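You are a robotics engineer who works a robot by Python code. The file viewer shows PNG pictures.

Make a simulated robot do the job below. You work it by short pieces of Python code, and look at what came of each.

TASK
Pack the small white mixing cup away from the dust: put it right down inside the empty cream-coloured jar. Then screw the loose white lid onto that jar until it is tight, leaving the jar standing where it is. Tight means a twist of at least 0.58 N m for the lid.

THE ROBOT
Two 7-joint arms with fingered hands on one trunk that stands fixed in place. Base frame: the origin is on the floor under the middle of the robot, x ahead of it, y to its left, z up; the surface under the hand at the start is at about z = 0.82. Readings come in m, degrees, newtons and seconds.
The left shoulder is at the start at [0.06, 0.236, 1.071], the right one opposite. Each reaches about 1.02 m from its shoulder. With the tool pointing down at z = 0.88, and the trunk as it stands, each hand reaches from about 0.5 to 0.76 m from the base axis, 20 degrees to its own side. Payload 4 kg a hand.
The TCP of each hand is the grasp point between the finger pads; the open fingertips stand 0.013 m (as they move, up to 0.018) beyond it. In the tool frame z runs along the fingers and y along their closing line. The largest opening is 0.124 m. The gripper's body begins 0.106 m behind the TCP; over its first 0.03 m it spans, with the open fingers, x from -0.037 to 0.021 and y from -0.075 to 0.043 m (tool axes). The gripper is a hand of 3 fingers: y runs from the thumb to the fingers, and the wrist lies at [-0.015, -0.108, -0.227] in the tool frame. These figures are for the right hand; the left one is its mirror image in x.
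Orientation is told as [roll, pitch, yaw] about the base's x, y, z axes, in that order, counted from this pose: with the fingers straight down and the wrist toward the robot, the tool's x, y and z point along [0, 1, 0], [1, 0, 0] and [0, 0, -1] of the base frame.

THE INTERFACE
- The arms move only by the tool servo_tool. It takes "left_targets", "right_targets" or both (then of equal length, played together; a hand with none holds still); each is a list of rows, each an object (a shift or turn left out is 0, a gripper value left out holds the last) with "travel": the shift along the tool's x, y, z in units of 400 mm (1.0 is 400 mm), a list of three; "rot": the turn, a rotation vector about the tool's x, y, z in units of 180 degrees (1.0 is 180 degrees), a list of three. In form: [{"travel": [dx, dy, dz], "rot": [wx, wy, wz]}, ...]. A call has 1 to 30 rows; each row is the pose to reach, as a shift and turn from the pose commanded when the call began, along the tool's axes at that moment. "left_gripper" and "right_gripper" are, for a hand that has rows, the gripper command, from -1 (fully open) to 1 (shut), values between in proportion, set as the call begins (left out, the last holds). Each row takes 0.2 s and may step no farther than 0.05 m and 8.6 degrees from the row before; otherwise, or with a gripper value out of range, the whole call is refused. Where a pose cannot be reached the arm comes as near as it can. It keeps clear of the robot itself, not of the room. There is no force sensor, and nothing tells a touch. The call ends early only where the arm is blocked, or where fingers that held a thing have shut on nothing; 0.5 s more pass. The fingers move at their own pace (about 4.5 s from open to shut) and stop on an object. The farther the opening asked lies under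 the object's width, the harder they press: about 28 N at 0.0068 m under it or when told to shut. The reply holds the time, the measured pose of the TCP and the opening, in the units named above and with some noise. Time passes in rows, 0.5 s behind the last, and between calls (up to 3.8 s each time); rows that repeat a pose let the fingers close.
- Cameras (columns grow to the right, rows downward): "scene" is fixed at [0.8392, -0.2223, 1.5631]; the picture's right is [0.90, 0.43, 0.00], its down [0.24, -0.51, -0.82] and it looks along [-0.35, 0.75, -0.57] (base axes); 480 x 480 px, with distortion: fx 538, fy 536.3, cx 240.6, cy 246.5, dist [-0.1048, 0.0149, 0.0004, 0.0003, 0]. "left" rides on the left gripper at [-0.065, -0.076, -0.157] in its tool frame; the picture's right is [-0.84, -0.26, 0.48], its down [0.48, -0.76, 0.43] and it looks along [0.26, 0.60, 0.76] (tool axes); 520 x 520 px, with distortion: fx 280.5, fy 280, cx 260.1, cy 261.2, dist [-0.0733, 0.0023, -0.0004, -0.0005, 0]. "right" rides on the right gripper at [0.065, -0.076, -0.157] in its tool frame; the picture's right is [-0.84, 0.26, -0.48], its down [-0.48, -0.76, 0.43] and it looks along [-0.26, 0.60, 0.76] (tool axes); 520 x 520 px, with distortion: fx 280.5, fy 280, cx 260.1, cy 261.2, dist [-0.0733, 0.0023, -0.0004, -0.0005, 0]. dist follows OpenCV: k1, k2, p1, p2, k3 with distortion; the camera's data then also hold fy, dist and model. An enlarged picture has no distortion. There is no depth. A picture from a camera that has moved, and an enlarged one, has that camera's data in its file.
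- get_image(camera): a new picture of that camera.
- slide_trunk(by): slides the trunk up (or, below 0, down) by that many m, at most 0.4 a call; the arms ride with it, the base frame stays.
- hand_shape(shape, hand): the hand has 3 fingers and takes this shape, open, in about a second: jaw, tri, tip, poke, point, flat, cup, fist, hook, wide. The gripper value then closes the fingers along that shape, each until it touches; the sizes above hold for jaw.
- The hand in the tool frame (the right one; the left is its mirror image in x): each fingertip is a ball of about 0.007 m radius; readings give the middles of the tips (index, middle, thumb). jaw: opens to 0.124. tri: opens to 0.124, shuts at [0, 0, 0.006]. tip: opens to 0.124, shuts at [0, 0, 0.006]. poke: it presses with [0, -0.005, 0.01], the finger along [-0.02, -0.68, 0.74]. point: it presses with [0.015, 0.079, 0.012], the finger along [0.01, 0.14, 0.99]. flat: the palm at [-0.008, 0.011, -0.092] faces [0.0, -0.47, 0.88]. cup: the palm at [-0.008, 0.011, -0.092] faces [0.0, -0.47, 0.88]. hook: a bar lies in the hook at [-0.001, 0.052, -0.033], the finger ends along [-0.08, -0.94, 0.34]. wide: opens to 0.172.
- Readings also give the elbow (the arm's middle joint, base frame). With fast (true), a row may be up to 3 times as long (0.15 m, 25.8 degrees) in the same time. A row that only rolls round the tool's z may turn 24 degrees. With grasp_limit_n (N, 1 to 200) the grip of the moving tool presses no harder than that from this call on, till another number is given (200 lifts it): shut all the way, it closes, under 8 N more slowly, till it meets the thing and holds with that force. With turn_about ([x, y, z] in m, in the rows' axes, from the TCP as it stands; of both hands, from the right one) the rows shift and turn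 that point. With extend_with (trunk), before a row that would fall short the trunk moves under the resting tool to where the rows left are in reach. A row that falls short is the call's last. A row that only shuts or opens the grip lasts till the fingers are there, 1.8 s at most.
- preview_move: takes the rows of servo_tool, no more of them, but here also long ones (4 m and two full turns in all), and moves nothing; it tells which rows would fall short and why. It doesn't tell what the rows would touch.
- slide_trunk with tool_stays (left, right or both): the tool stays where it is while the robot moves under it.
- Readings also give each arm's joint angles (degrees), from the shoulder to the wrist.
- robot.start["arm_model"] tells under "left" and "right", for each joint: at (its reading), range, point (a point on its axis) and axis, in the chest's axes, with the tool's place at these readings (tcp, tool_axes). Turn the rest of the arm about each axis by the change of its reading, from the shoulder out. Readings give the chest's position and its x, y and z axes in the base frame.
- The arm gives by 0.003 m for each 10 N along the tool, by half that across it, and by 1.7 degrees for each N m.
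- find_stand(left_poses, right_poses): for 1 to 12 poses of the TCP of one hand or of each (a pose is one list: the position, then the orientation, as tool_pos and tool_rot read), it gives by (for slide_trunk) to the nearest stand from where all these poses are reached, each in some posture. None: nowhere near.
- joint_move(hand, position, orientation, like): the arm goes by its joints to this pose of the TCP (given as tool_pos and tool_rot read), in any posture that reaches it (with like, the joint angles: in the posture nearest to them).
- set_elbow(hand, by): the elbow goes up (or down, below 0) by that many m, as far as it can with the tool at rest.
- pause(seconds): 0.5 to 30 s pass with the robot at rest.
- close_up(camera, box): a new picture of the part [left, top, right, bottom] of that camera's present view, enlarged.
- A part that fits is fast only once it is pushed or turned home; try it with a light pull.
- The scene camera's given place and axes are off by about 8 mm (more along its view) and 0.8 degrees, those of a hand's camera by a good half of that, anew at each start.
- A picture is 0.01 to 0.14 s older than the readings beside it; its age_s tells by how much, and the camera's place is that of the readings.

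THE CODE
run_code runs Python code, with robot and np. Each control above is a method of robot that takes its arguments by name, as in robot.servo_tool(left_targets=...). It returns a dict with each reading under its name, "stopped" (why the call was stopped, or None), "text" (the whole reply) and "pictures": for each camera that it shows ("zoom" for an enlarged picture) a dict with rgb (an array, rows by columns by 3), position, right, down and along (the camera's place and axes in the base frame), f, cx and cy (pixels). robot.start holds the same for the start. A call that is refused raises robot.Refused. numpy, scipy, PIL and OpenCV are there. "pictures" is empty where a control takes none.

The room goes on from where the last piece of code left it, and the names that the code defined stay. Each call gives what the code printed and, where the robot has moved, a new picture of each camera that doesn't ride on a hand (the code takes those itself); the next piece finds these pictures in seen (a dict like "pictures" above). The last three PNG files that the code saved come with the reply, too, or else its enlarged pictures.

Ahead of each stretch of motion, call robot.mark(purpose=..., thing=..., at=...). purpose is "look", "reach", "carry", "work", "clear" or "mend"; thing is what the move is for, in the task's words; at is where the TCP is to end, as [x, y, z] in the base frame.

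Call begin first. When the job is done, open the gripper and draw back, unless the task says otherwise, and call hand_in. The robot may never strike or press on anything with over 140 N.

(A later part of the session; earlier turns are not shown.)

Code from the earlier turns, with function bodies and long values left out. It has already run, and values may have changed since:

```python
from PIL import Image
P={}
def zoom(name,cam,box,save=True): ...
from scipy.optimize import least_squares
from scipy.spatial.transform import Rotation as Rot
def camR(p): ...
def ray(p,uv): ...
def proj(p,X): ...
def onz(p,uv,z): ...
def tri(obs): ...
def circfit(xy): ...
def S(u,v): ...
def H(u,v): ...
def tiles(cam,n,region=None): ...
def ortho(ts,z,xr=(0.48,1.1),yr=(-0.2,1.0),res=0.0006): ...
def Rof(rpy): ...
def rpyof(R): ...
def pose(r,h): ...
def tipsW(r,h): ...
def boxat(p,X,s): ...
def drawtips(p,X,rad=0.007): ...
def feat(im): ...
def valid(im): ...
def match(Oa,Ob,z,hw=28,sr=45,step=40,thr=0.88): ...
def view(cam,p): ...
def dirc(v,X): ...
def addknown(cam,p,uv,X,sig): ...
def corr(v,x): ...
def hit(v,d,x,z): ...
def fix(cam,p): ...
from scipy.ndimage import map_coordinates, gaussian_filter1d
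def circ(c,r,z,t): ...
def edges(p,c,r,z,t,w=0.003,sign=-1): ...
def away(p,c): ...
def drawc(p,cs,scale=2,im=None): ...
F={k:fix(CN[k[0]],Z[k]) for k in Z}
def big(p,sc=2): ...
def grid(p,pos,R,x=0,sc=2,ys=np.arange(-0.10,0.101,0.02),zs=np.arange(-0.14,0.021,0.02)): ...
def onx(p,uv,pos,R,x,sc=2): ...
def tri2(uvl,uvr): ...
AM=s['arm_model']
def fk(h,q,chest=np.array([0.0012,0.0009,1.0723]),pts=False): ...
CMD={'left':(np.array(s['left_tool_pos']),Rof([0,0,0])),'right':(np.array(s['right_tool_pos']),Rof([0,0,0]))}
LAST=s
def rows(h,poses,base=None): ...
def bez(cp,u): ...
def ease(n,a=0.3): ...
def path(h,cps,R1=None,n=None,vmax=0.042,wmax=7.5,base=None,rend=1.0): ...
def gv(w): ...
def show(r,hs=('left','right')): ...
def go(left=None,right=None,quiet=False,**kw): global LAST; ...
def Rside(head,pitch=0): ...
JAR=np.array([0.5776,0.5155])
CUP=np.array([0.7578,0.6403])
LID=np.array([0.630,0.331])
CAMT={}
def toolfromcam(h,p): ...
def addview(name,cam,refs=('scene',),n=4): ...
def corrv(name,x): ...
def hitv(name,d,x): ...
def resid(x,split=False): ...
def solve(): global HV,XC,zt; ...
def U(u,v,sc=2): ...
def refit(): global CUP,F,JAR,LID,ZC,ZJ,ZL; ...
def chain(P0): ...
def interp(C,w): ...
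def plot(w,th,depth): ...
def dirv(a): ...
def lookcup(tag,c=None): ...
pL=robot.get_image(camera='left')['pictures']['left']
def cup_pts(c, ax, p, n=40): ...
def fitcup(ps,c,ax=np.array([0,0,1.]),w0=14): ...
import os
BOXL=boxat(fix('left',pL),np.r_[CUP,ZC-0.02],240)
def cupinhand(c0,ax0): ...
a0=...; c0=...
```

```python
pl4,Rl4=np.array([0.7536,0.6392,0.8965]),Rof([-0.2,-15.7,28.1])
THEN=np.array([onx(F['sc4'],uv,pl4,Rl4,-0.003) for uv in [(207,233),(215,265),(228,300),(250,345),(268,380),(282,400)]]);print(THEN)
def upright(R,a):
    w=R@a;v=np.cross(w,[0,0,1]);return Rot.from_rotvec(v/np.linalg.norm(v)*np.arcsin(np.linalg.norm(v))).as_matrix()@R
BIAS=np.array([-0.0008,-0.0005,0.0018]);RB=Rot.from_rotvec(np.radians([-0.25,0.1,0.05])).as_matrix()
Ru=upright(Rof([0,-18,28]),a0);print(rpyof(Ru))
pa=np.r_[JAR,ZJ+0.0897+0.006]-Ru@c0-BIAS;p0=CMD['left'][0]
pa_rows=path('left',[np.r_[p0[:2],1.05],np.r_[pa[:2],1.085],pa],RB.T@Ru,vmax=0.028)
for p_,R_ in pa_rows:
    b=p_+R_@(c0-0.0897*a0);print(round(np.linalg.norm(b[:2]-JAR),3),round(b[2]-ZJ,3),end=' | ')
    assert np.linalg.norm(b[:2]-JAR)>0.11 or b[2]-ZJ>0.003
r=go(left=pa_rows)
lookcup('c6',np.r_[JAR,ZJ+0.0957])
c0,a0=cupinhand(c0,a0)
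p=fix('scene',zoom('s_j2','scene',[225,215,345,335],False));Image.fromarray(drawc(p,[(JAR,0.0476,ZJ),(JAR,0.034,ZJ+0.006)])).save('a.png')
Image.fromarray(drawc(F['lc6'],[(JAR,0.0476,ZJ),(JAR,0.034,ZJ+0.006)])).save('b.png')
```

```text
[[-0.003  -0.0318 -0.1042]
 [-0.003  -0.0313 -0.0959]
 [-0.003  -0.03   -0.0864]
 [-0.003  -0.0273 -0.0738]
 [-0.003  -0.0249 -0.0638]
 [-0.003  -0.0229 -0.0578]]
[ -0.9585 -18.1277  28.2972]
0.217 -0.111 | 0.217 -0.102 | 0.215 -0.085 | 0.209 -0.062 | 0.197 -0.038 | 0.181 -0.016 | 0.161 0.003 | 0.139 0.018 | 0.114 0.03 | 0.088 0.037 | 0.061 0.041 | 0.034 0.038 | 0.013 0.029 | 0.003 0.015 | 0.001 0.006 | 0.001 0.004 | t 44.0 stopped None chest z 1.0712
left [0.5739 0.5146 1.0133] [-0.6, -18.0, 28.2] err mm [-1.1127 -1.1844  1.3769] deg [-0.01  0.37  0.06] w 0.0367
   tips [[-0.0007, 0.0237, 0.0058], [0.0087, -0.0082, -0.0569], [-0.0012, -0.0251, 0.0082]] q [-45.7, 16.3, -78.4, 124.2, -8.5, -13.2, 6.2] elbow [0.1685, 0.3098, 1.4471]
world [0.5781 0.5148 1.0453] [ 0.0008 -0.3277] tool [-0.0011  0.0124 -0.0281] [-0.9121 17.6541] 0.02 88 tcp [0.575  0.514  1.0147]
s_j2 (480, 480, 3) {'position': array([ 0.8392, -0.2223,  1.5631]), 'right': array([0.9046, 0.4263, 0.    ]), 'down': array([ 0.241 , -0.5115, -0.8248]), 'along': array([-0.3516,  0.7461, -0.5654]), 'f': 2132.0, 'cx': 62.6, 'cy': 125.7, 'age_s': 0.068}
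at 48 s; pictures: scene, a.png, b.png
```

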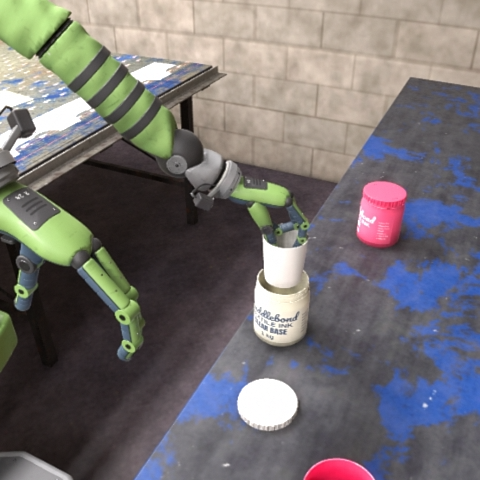

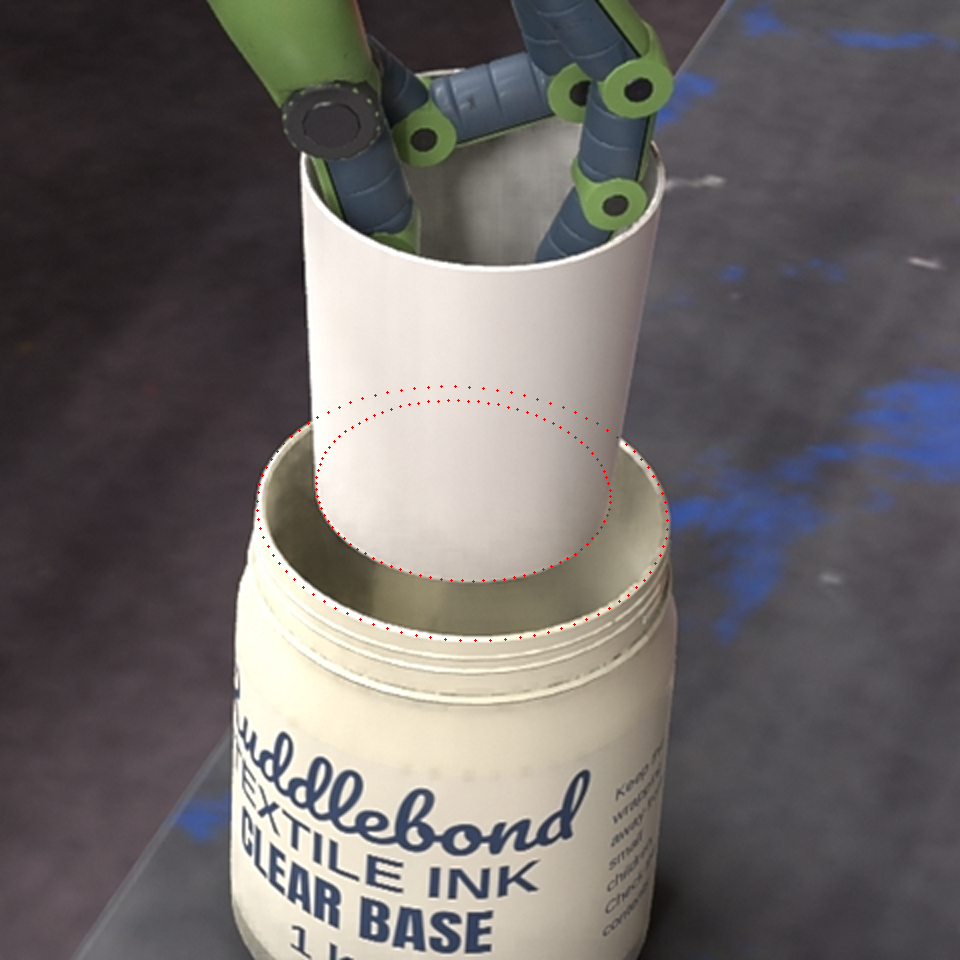

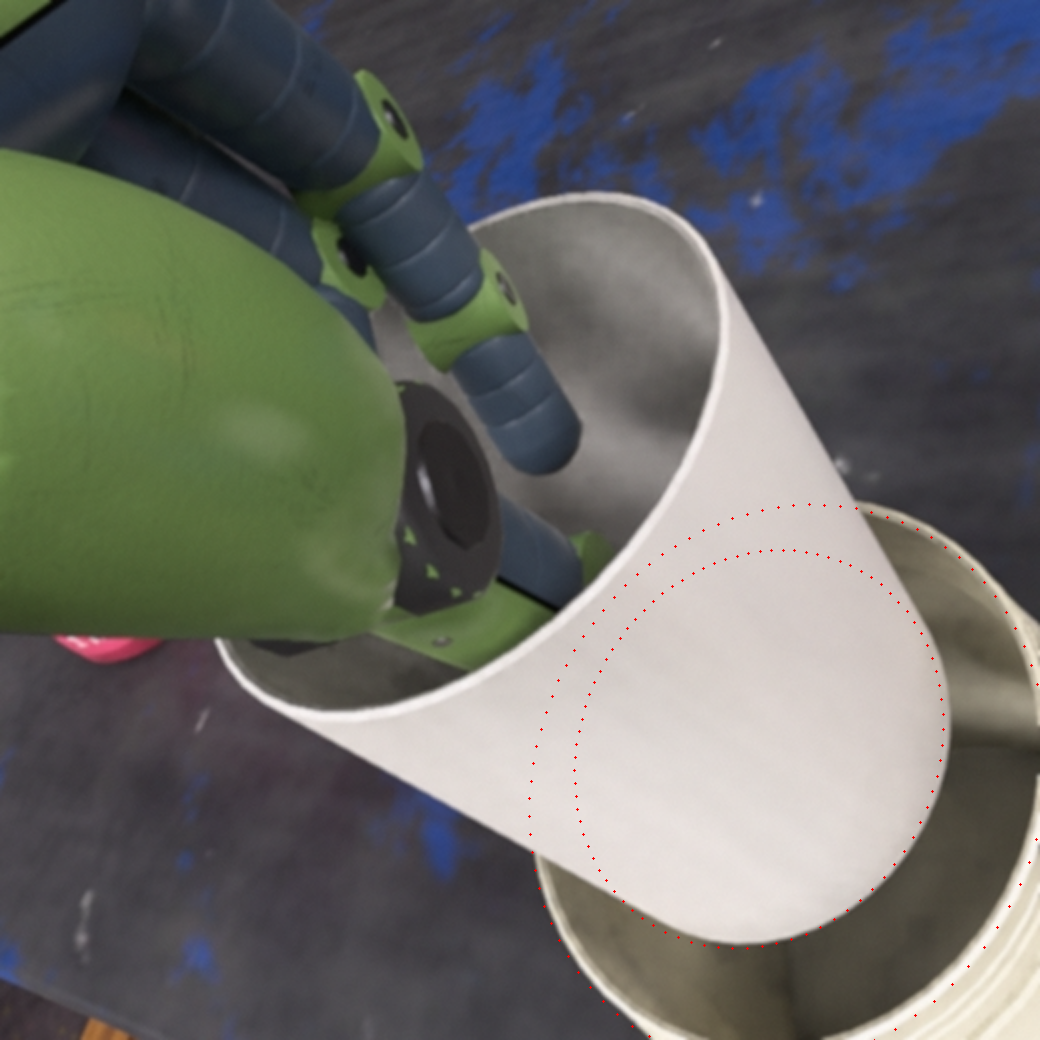

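```python
ib=[U(*q) for q in [(397,635),(402,595),(425,550),(460,508),(500,478),(560,447),(620,434)]]
for z in [0.822,0.825,0.828,0.831,0.835]: print(z,np.linalg.norm(onz(F['l_jar'],ib,z)[:,:2]-JAR,axis=1))
p0,Ra=CMD['left'];cs=p0+Ra@c0;off=cs-np.array([0.578,0.515,1.0450])
ce=np.r_[0.5776,0.5161,0.9190]+0.0033*dirv(28)+off
seq=[]
for e in ease(13,0.35):
    f=np.clip((e-0.45)/0.5,0,1);f=f*f*(3-2*f)
    R=Rot.from_rotvec(dirv(118)*np.radians(6)*f).as_matrix()@Ra
    c=cs+(ce-cs)*np.array([f,f,e]);seq.append((c-R@c0,R))
print(rpyof(seq[-1][1]),seq[-1][0]);print(robot.preview_move(left_targets=rows('left',seq))['text'])
robot.mark(purpose='carry',thing='small white mixing cup',at=[float(a) for a in seq[-1][0]])
r=go(left=seq)
def lookjar(tag,cs=None,sz=110,lz=260,dz=0):
    cs=[(JAR,0.0476,ZJ)] if cs is None else cs
    p=fix('scene',robot.close_up(camera='scene',box=boxat(P['scene'],np.r_[JAR,ZJ-0.02+dz],sz))['pictures']['zoom']);F['s'+tag]=p
    Image.fromarray(drawc(p,cs)).save('a.png')
    q=dict(P['left']);pp,RR=pose(LAST,'left');q['position']=pp+RR@CAMT['left'][0];q['right'],q['down'],q['along']=CAMT['left'][1]@RR.T
    p=fix('left',robot.close_up(camera='left',box=boxat(fix('left',q),np.r_[JAR,ZJ-0.01],lz))['pictures']['zoom']);F['l'+tag]=p
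    Image.fromarray(drawc(p,cs)).save('b.png')
lookjar('j3')
```

```text
0.822 [0.0516 0.0535 0.0537 0.0537 0.053  0.0529 0.0524]
0.825 [0.0502 0.0519 0.052  0.0518 0.0512 0.0512 0.0508]
0.828 [0.0487 0.0503 0.0502 0.05   0.0493 0.0494 0.0493]
0.831 [0.0474 0.0487 0.0485 0.0481 0.0475 0.0477 0.0478]
0.835 [0.0455 0.0466 0.0461 0.0457 0.045  0.0455 0.0459]
[ -0.7561 -12.3341  28.1849] [0.5747 0.5169 0.8864]
every row is in reach
left fingertips at the last pose, as now bent (base frame): [[0.594, 0.527, 0.888], [0.551, 0.516, 0.942], [0.553, 0.504, 0.875]]
t 54.0 stopped None chest z 1.0711
left [0.5736 0.517  0.8899] [-0.9, -12.4, 28.3] err mm [-1.1141  0.0617  3.5   ] deg [-0.09 -0.12  0.08] w 0.0389
   tips [[0.0002, 0.0228, 0.0053], [0.0087, -0.0082, -0.0569], [-0.0012, -0.0267, 0.008]] q [-16.6, 28.6, -54.6, 124.1, -17.9, -23.8, 19.5] elbow [0.2699, 0.3222, 1.3986]
at 56 s; pictures: scene, a.png, b.png
```

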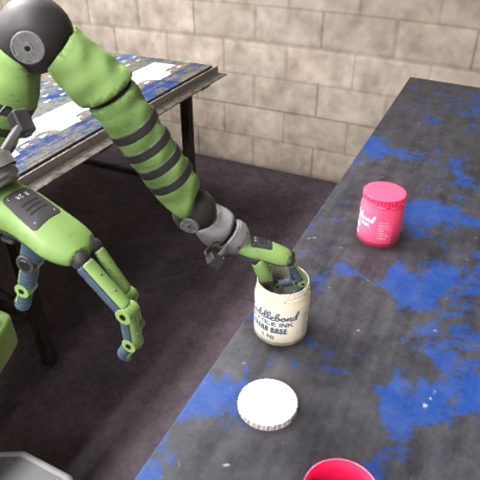

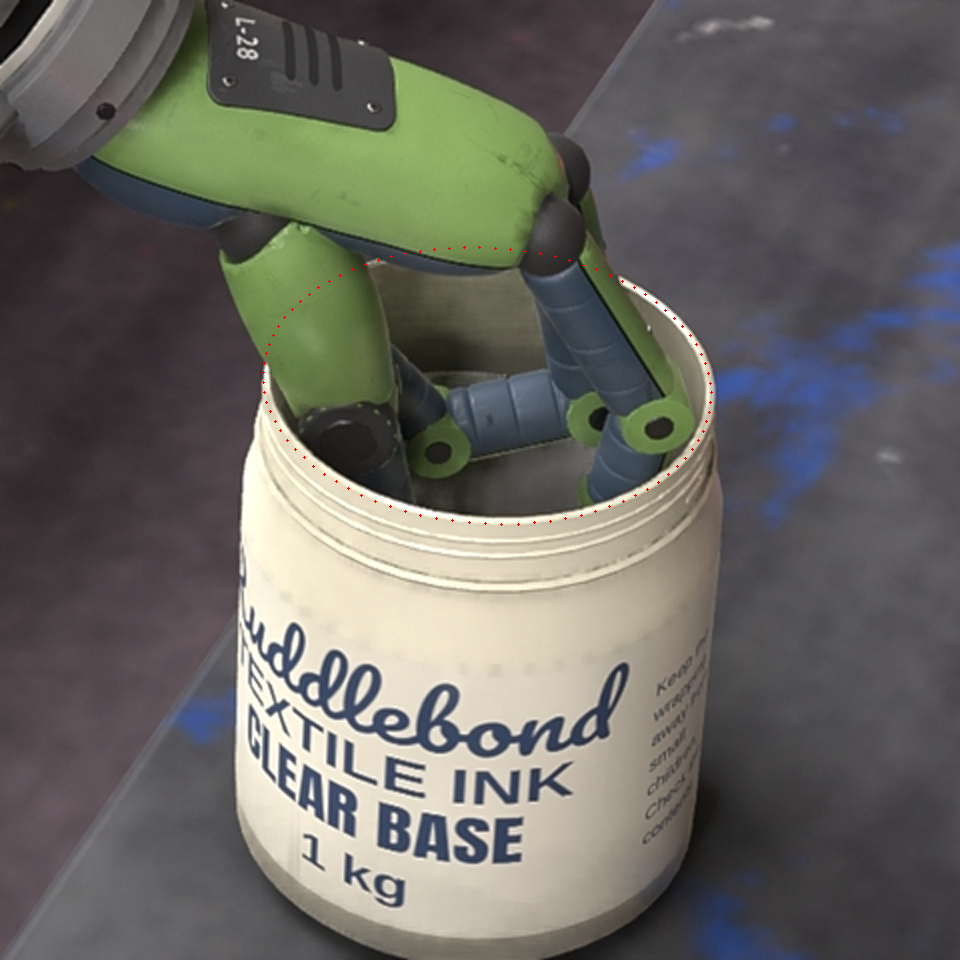

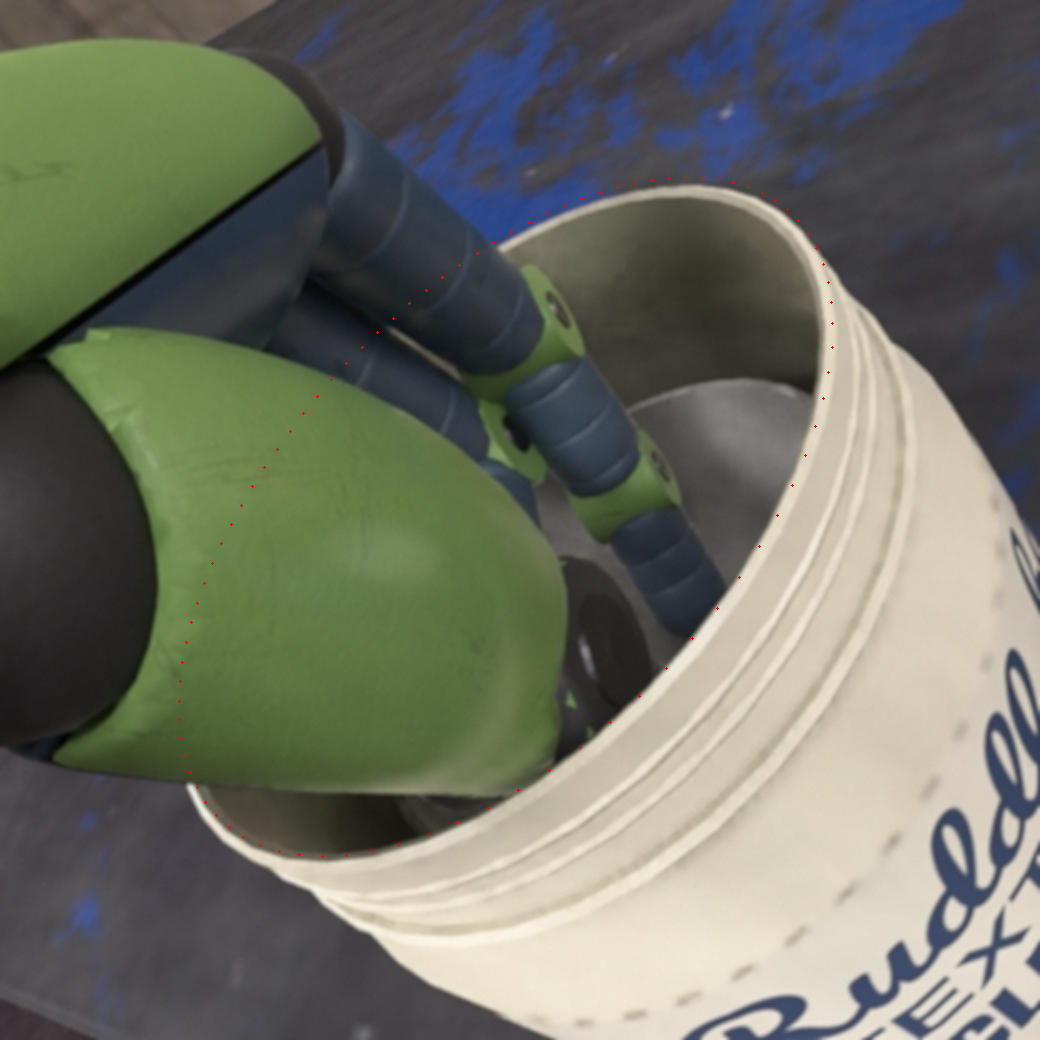

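```python
pe=np.array([0.570,0.510,0.992])
robot.mark(purpose='clear',thing='small white mixing cup',at=pe.tolist())
r=go(left=[CMD['left']],left_gripper=gv(0.019))
p0=CMD['left'][0]
r=go(left=path('left',[p0+[0,0,0.03]-0.003*dirv(28),pe-[0,0,0.05],pe],Rof([0,-6,28]),n=8))
lookjar('j4',lz=200)
```

```text
t 57.9 stopped None chest z 1.0711
left [0.5736 0.5172 0.8898] [-0.9, -12.4, 28.3] err mm [-1.1141  0.2617  3.4   ] deg [-0.09 -0.12  0.08] w 0.0175
   tips [[0.0001, 0.0157, 0.005], [0.009, -0.007, -0.0577], [-0.0014, -0.0159, 0.0075]] q [-16.6, 28.6, -54.6, 124.1, -17.9, -23.8, 19.5] elbow [0.2699, 0.3222, 1.3986]
t 60.0 stopped None chest z 1.0711
left [0.568  0.5093 0.9932] [0.1, -5.8, 28.2] err mm [-2.  -0.7  1.2] deg [-0.01  0.22  0.21] w 0.014
   tips [[0.0001, 0.0171, 0.0054], [0.0082, -0.0075, -0.0572], [-0.0017, -0.011, 0.0071]] q [-35.3, 16.5, -66.9, 117.4, -17.0, 3.1, 14.3] elbow [0.1829, 0.3229, 1.4389]
at 60 s; pictures: scene, a.png, b.png
```

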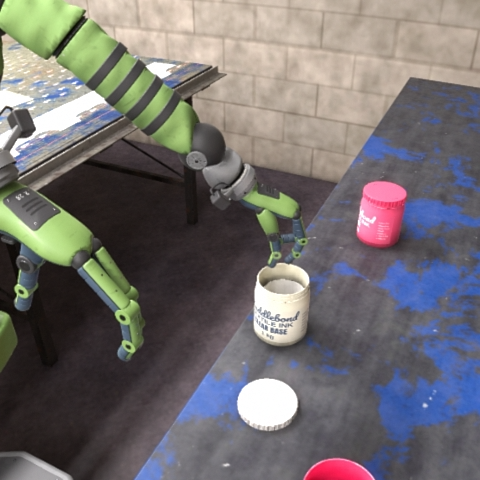

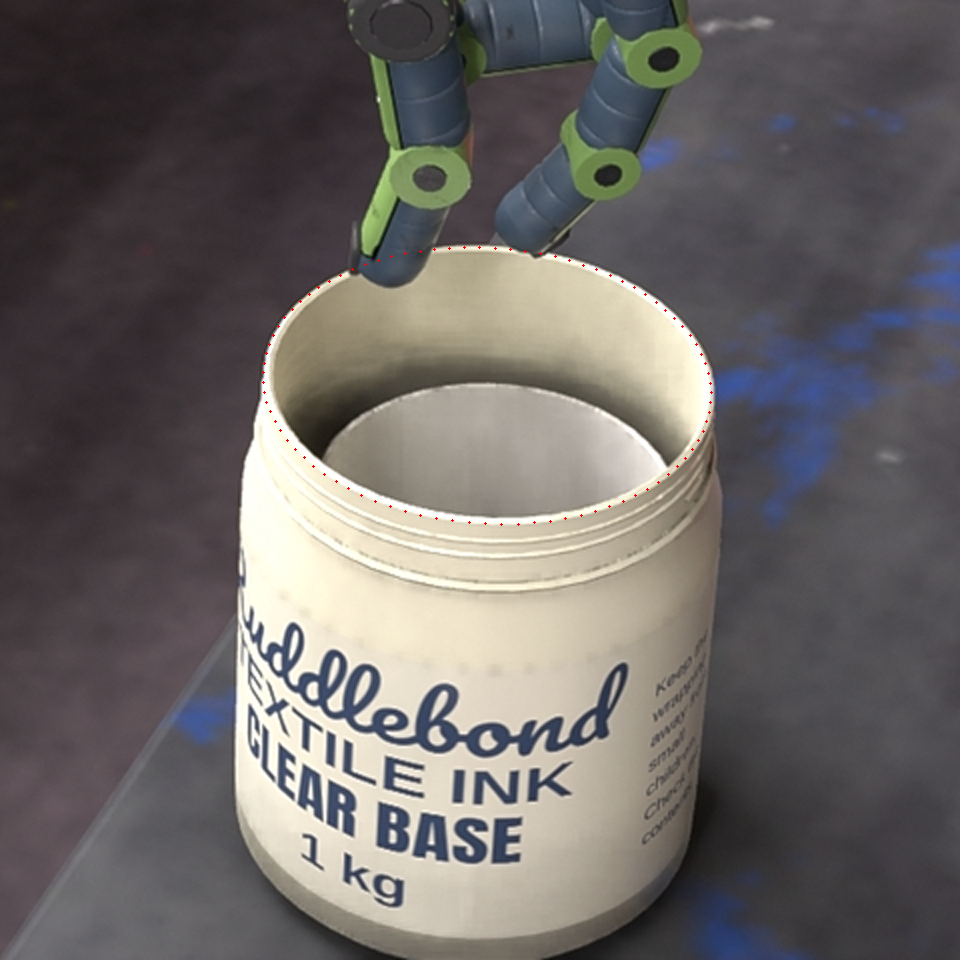

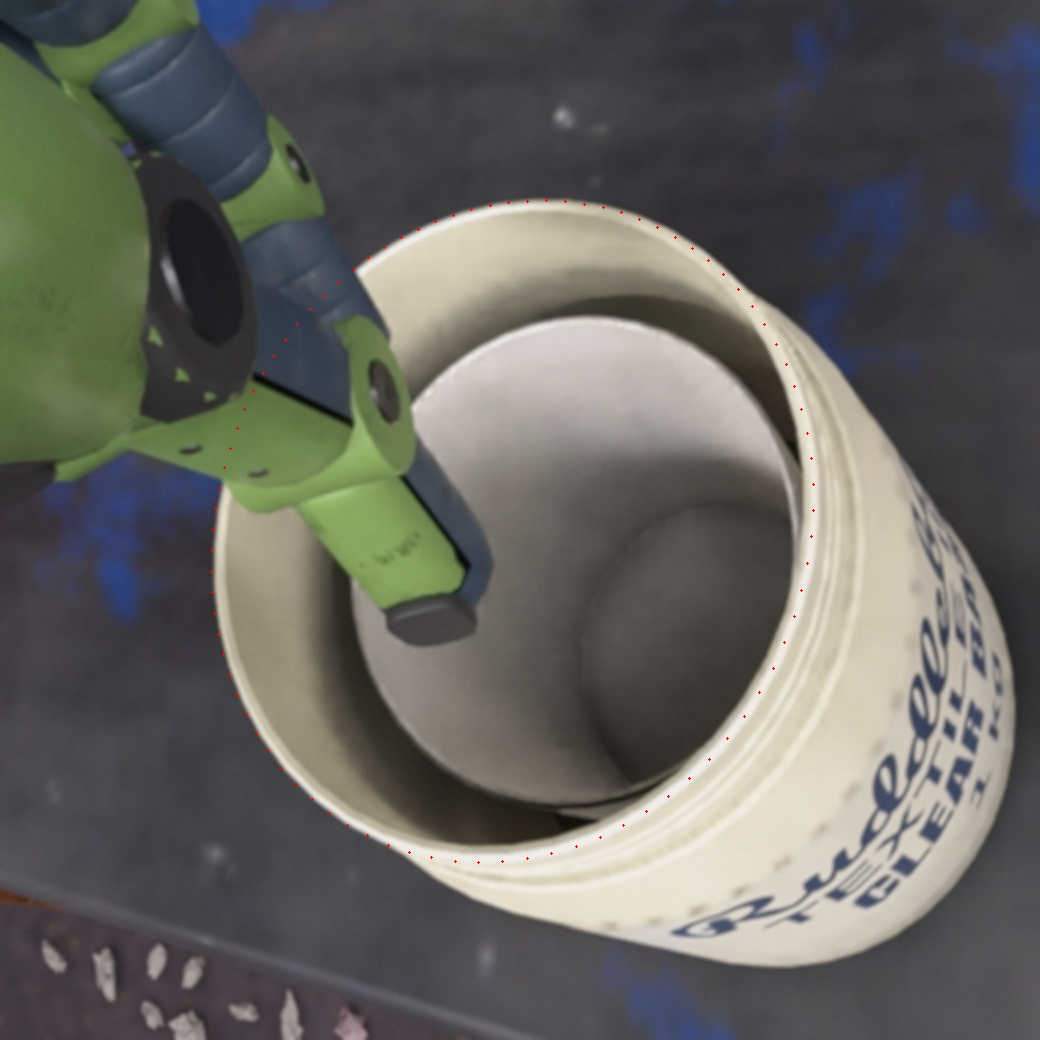

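```python
cr={'sj4':[U(*q) for q in [(326,455),(370,409),(430,388),(490,383),(550,390),(610,412),(662,459)]],'lj4':[U(*q) for q in [(415,402),(480,346),(590,316),(680,341),(760,415),(358,640),(400,718),(480,787),(560,804)]]}
print('cup rim',least_squares(lambda x:np.concatenate([np.linalg.norm(onz(F[k],cr[k],x[2])[:,:2]-x[:2],axis=1)-x[3] for k in cr]),[0.575,0.515,0.915,0.04]).x)
for y0,y1 in [(28,200),(28,-170)]:
    ys=np.linspace(y0,y1,24)
    o=robot.preview_move(left_targets=rows('left',[(np.r_[JAR,0.95],Rof([0,0,y])) for y in ys]));print(ys.round(0),o['text'])
for yl in [40,70,100]:
    seq=[(np.r_[LID,0.90],Rof([0,0,yl])),(np.r_[LID,0.835],Rof([0,0,yl])),(np.r_[LID,0.98],Rof([0,0,yl])),(np.r_[JAR,0.98],Rof([0,0,130]))]+[(np.r_[JAR,0.95],Rof([0,0,y])) for y in np.arange(130,-171,-15)]
    print(yl,robot.preview_move(left_targets=rows('left',seq))['text'])
```

```text
cup rim [0.58   0.519  0.9165 0.0389]
[ 28.  35.  43.  50.  58.  65.  73.  80.  88.  95. 103. 110. 118. 125. 133. 140. 148. 155. 163. 170. 178. 185. 193. 200.] every row is in reach
left fingertips at the last pose, as now bent (base frame): [[0.56, 0.51, 0.947], [0.586, 0.51, 1.009], [0.587, 0.522, 0.945]]
[  28.   19.   11.    2.   -6.  -15.  -24.  -32.  -41.  -49.  -58.  -67.  -75.  -84.  -93. -101. -110. -118. -127. -136. -144. -153. -161. -170.] every row is in reach
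left fingertips at the last pose, as now bent (base frame): [[0.56, 0.513, 0.947], [0.585, 0.508, 1.009], [0.588, 0.52, 0.945]]
40 every row is in reach
left fingertips at the last pose, as now bent (base frame): [[0.56, 0.513, 0.947], [0.585, 0.508, 1.009], [0.588, 0.52, 0.945]]
70 every row is in reach
left fingertips at the last pose, as now bent (base frame): [[0.56, 0.513, 0.947], [0.585, 0.508, 1.009], [0.588, 0.52, 0.945]]
100 every row is in reach
left fingertips at the last pose, as now bent (base frame): [[0.56, 0.513, 0.947], [0.585, 0.508, 1.009], [0.588, 0.52, 0.945]]
at 60 s; pictures: scene
```

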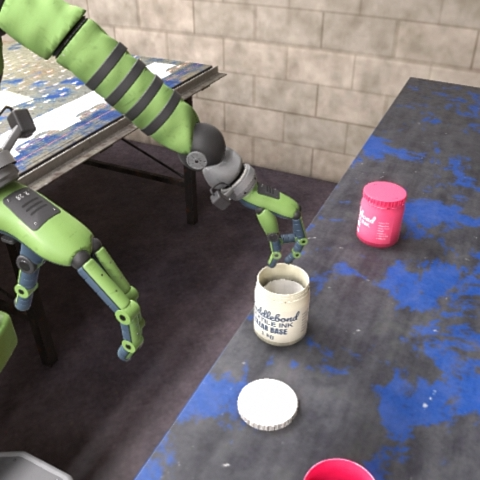

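```python
for y0,y1 in [(100,330),(-100,-330)]:
    ys=np.linspace(y0,y1,24)
    o=robot.preview_move(left_targets=rows('left',[(np.r_[JAR,0.95],Rof([0,0,y])) for y in ys]));print(ys.round(0),o['text'])
for yl,ys in [(100,170),(120,190),(120,205)]:
    seq=[(np.r_[LID,0.90],Rof([0,0,yl])),(np.r_[LID,0.835],Rof([0,0,yl])),(np.r_[LID,0.98],Rof([0,0,yl])),(np.r_[JAR,0.98],Rof([0,0,ys]))]+[(np.r_[JAR,0.95],Rof([0,0,y])) for y in np.arange(ys,-211,-20)]
    print(yl,ys,robot.preview_move(left_targets=rows('left',seq))['text'])
addview('left2','left',('scene','left'));solve();refit()
```

```text
[100. 110. 120. 130. 140. 150. 160. 170. 180. 190. 200. 210. 220. 230. 240. 250. 260. 270. 280. 290. 300. 310. 320. 330.] every row is in reach
left fingertips at the last pose, as now bent (base frame): [[0.591, 0.507, 0.947], [0.575, 0.527, 1.009], [0.565, 0.52, 0.945]]
[-100. -110. -120. -130. -140. -150. -160. -170. -180. -190. -200. -210. -220. -230. -240. -250. -260. -270. -280. -290. -300. -310. -320. -330.] every row is in reach
left fingertips at the last pose, as now bent (base frame): [[0.591, 0.524, 0.947], [0.566, 0.52, 1.009], [0.567, 0.508, 0.945]]
100 170 every row is in reach
left fingertips at the last pose, as now bent (base frame): [[0.562, 0.524, 0.947], [0.578, 0.504, 1.009], [0.588, 0.512, 0.945]]
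120 190 every row is in reach
left fingertips at the last pose, as now bent (base frame): [[0.562, 0.524, 0.947], [0.578, 0.504, 1.009], [0.588, 0.512, 0.945]]
120 205 every row is in reach
left fingertips at the last pose, as now bent (base frame): [[0.56, 0.52, 0.947], [0.581, 0.505, 1.009], [0.589, 0.515, 0.945]]
left2 scene 108
left2 left 112
scene [-1.4617  1.1984 -0.8816] [ 0.2924 -0.0925  0.0953] sd [1.3721 0.703  1.3543]
left [-0.7347 -0.0082 18.21  ] [ 0.056   0.2668 -0.0972] sd [0.622  0.6815 0.7848]
right [-1.7151 -3.7126 -1.7551] [-0.3527  0.1726 -0.106 ] sd [0.8826 0.7746 1.0345]
table 0.8217490436078481 0.00085888707457
[('scene0', 'left0', 0.15), ('scene0', 'right0', 0.15), ('left0', 'right0', 0.25), ('scene0', 'left1', 0.27), ('left0', 'left1', 0.23), ('scene0', 'left2', 0.16), ('left0', 'left2', 0.13)]
[0.2 0.9 0.5 0.4 0.3 1.9 0.8 0.5 0.1 1.4 0.6 0.6]
cup [0.7586 0.6402 0.0339 0.0001] 0.9114 [0.7586 0.6402 0.0398 0.0001]
s_jar [0.5779 0.5164 0.9487 0.0479]
s_lid [0.63   0.3307 0.834  0.05  ]
at 60 s; pictures: scene, 162_zoom.png, 163_zoom.png, 164_zoom.png
```

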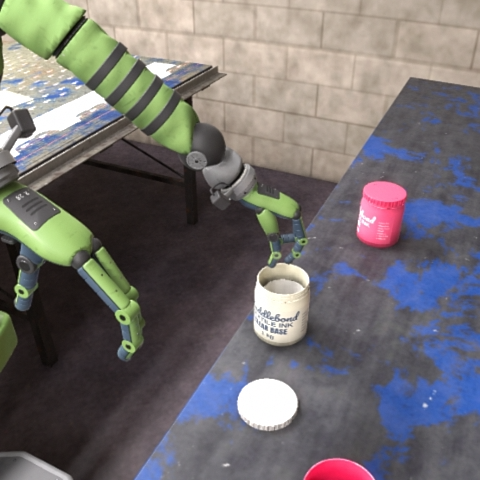

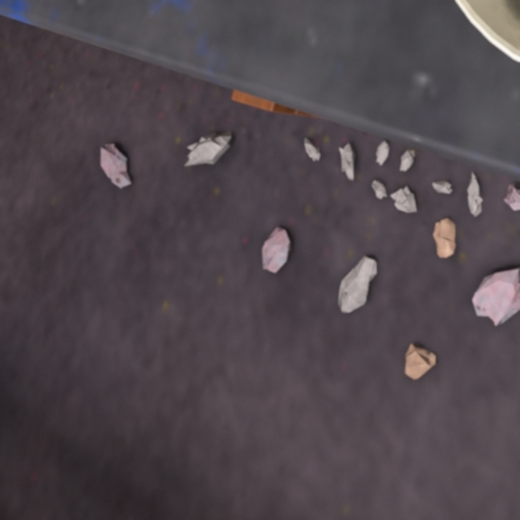

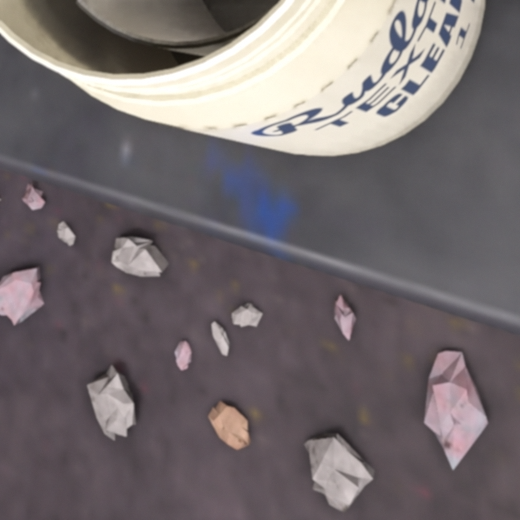

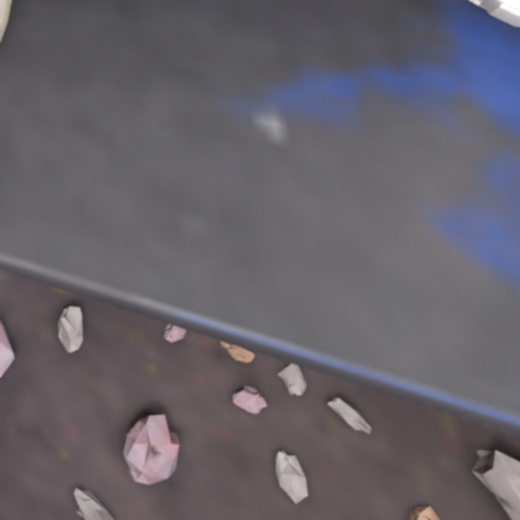

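```python
def ik(h,p,R,q0,chest=None):
    ch=np.array(LAST['chest position']) if chest is None else chest
    lo,hi=np.array(AM[h]['range']).T
    def f(q):
        P_,R_=fk(h,q,ch);return np.r_[(P_-p)*1000,Rot.from_matrix(R_@R.T).as_rotvec()*300,(q-q0)*0.03]
    o=least_squares(f,np.clip(q0,lo+.01,hi-.01),bounds=(lo,hi));return o.x,np.linalg.norm(o.fun[:6])
for ys in [np.arange(28,240,10),np.arange(28,-240,-10)]:
    q=np.array(LAST['left_joint angles'])
    for i,y in enumerate(ys):
        q,e=ik('left',np.r_[JAR,0.95],Rof([0,0,y]),q)
        if i%2==0: print(y,q.round(0),round(e,2),fk('left',q,pts=True)[2][3].round(2))
q=np.array(LAST['right_joint angles']);R=Rside(70,8);pj=np.r_[JAR,0.88]+0.012*R[:,2]
for p_,R_ in path('right',[pj-0.25*R[:,2],pj],R,rend=0.7): q,e=ik('right',p_,R_,q)
print(q.round(0),e,fk('right',q,pts=True)[2])
```

```text
28 [-14.  20. -47. 113. -12.   7.   9.] 0.03 [0.22 0.35 1.42]
48 [-33.  33. -70. 112.  -4.   9.  26.] 0.01 [0.27 0.26 1.41]
68 [-38.  46. -79. 109.   5.  19.  42.] 0.0 [0.31 0.19 1.38]
88 [-38.  56. -84. 104.  11.  33.  58.] 0.0 [0.35 0.15 1.34]
108 [-35.  63. -87.  96.  15.  50.  72.] 0.0 [0.37 0.13 1.3 ]
128 [-30.  68. -89.  87.  18.  66.  87.] 0.0 [0.4  0.14 1.26]
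148 [-24.  70. -90.  79.  22.  82. 101.] 0.0 [0.42 0.17 1.24]
168 [-18.  71. -90.  70.  27.  97. 116.] 0.0 [0.43 0.21 1.22]
188 [-12.  71. -90.  64.  34. 108. 132.] 0.0 [0.44 0.24 1.21]
208 [ -8.  69. -87.  61.  41. 115. 152.] 0.01 [0.43 0.27 1.21]
228 [ -5.  64. -81.  62.  47. 115. 172.] 2.0 [0.42 0.3  1.23]
28 [-14.  20. -47. 113. -12.   7.   9.] 0.03 [0.22 0.35 1.42]
8 [ 25.  15.  -5. 110.   1.  12. -29.] 0.04 [0.19 0.42 1.4 ]
-12 [ 46.  18.  16. 104.  14.  23. -62.] 0.01 [0.18 0.46 1.38]
-32 [ 52.  22.  22.  97.  15.  38. -80.] 0.0 [0.19 0.48 1.36]
-52 [ 53.  27.  25.  89.  11.  53. -93.] 0.0 [0.2  0.5  1.34]
-72 [  51.   33.   27.   80.    5.   68. -104.] 0.0 [0.23 0.51 1.31]
-92 [  48.   38.   29.   72.   -2.   82. -115.] 0.0 [0.25 0.51 1.28]
-112 [  45.   42.   29.   65.  -10.   95. -128.] 0.0 [0.28 0.51 1.26]
-132 [  41.   45.   30.   61.  -19.  104. -142.] 0.0 [0.3  0.5  1.25]
-152 [  38.   47.   31.   60.  -29.  110. -158.] 0.0 [0.32 0.49 1.25]
-172 [  38.   47.   36.   64.  -42.  112. -172.] 0.01 [0.32 0.49 1.24]
-192 [  50.   51.   61.   79.  -63.  115. -172.] 33.13 [0.29 0.53 1.22]
-212 [  55.   52.   70.   94.  -74.  115. -172.] 83.12 [0.27 0.55 1.21]
-232 [  56.   53.   72.  107.  -84.  115. -172.] 137.08 [0.27 0.55 1.2 ]
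[ -29.  104.   62.   58. -164.   56.  172.] 68.22080002717291 [[ 0.0603 -0.1766  0.9109]
 [ 0.0603 -0.2357  1.0726]
 [ 0.1617 -0.1736  1.064 ]
 [ 0.378   0.0039  1.0366]
 [ 0.418   0.1204  1.0149]
 [ 0.4195  0.3682  0.9659]
 [ 0.4756  0.4041  0.9446]]
at 60 s; pictures: none, as the robot has not moved
```

```python
BIAS=np.array([-0.0011,-0.0004,0.0025])
pg=np.r_[LID,0.8355]
robot.mark(purpose='reach',thing='loose white lid',at=[float(a) for a in pg])
r=robot.hand_shape(shape='jaw',hand='left');LAST=r
pc=pg-BIAS+[0,0,0.002]
seq=path('left',[np.r_[0.615,0.37,1.0],np.r_[pc[:2],0.96],pc],Rof([0,-1,45]),rend=0.7,vmax=0.04)
for p_,R_ in seq:
    for t in ([0,0.08,0.005],[0,-0.069,0.003]):
        x=p_+R_@np.array(t);assert np.linalg.norm(x[:2]-JAR)>0.08 or x[2]>0.968,(x,)
r=go(left=seq,left_gripper=-1,grasp_limit_n=200)
def camof(h):
    q=dict(P[h]);pp,RR=pose(LAST,h);q['position']=pp+RR@CAMT[h][0];q['right'],q['down'],q['along']=CAMT[h][1]@RR.T;return fix(h,q)
def look(tag,cam,X,sz,cs,fn,tips=None):
    p=fix(cam,robot.close_up(camera=cam,box=boxat(P['scene'] if cam=='scene' else camof(cam),X,sz))['pictures']['zoom']);F[cam[0]+tag]=p
    if fn:
        q=dict(p)
        if tips: q['rgb']=drawtips(p,tipsW(LAST,tips))
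        Image.fromarray(drawc(q,cs)).save(fn)
    return p
look('l5','scene',np.r_[LID,0.845],100,[(LID,0.05,ZL)],'a.png','left');look('l5','left',np.r_[LID,0.835],300,[(LID,0.05,ZL)],'b.png','left')
print(tipsW(r,'left'))
```

```text
t 64.8 stopped None chest z 1.0712
left [0.6302 0.3302 0.8374] [0.1, -0.9, 45.0] err mm [-0.9066 -0.9327  2.4   ] deg [-0.    0.14  0.  ] w 0.1236
   tips [[-0.0075, 0.0697, 0.0047], [0.0089, 0.0689, 0.0051], [0.0007, -0.0693, 0.0018]] q [-43.4, 56.7, -62.8, 115.0, 7.1, 1.8, 42.0] elbow [0.3326, 0.1093, 1.3355]
[[0.6848 0.3742 0.8338]
 [0.6727 0.3853 0.8334]
 [0.5807 0.2817 0.8345]]
at 65 s; pictures: scene, a.png, b.png
```

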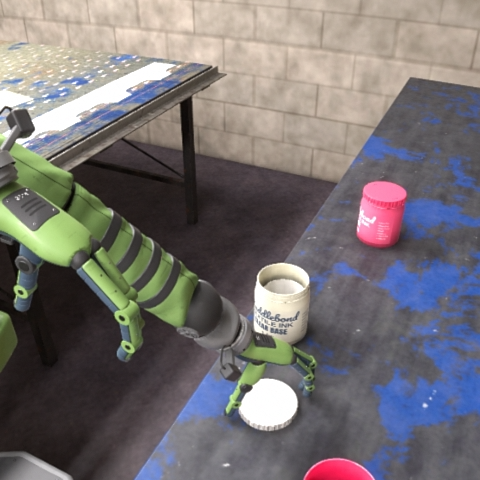

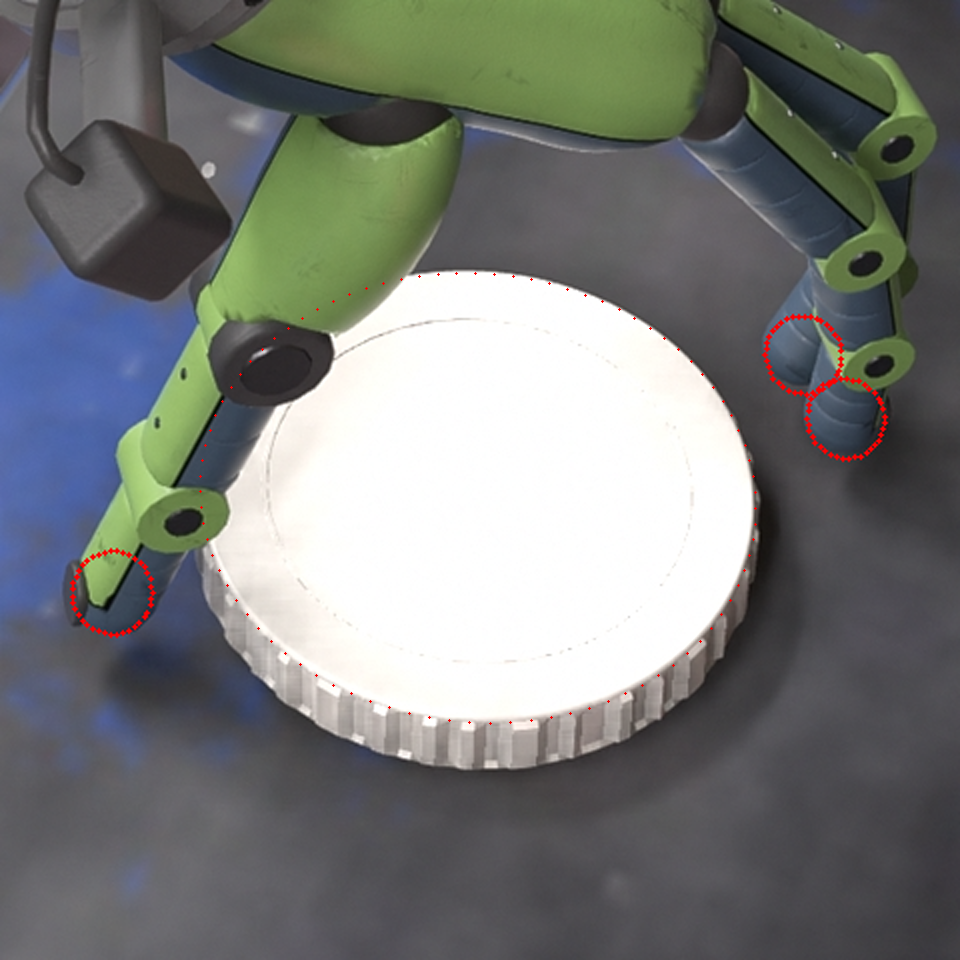

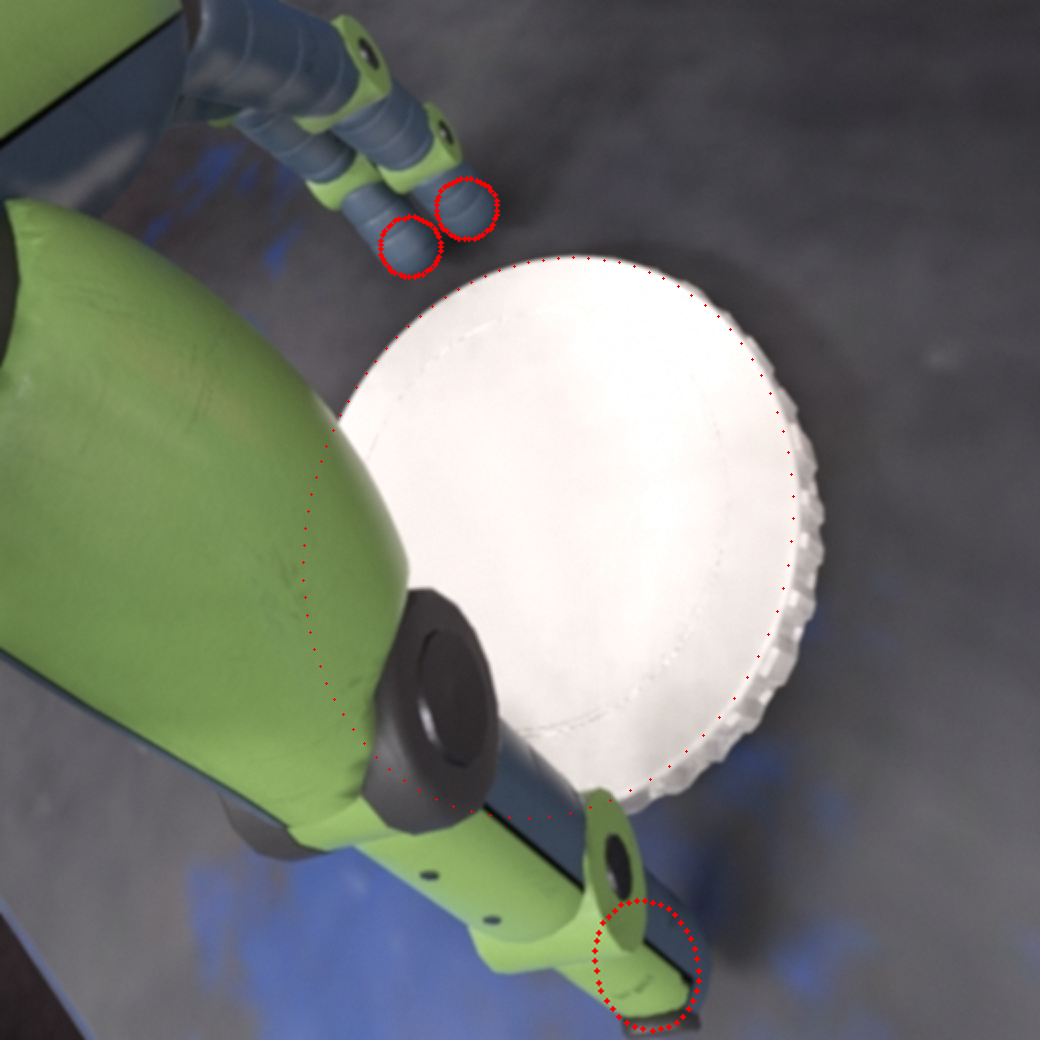

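```python
pc=CMD['left'][0]+[0,0.0003,-0.0031];Rg=Rof([0,-0.4,45])
r=go(left=[(pc,Rg)]*6,left_gripper=1)
look('l6','scene',np.r_[LID,0.845],100,[(LID,0.05,ZL)],'a.png','left');look('l6','left',np.r_[LID,0.835],300,[(LID,0.05,ZL)],'b.png','left')
print(tipsW(r,'left'));show(r,['right'])
```

```text
t 66.5 stopped None chest z 1.0712
left [0.6308 0.3295 0.835 ] [0.0, -0.1, 45.1] err mm [-0.3066 -1.9327  3.1   ] deg [-0.21  0.21  0.1 ] w 0.0965
   tips [[-0.0075, 0.0572, 0.0049], [0.0092, 0.0568, 0.0047], [0.0002, -0.0544, 0.0069]] q [-42.5, 56.2, -62.0, 114.6, 7.0, 2.3, 41.8] elbow [0.3332, 0.1124, 1.3377]
[[0.6765 0.3647 0.8302]
 [0.6644 0.3762 0.8304]
 [0.5923 0.2911 0.828 ]]
t 66.5 stopped None chest z 1.0712
right [0.5179 0.0613 1.1943] [0.0, 0.2, 0.0] err mm [ 0.2 -1.5  0. ] deg [0.  0.2 0. ] w 0.1238
   tips [[0.0082, 0.0698, 0.0053], [-0.0088, 0.0694, 0.0048], [0.0, -0.0686, 0.0023]] q [-40.2, 19.5, 9.7, 97.1, -50.5, 61.3, 66.8] elbow [0.184, -0.2511, 1.4483]
at 66 s; pictures: scene, a.png, b.png
```

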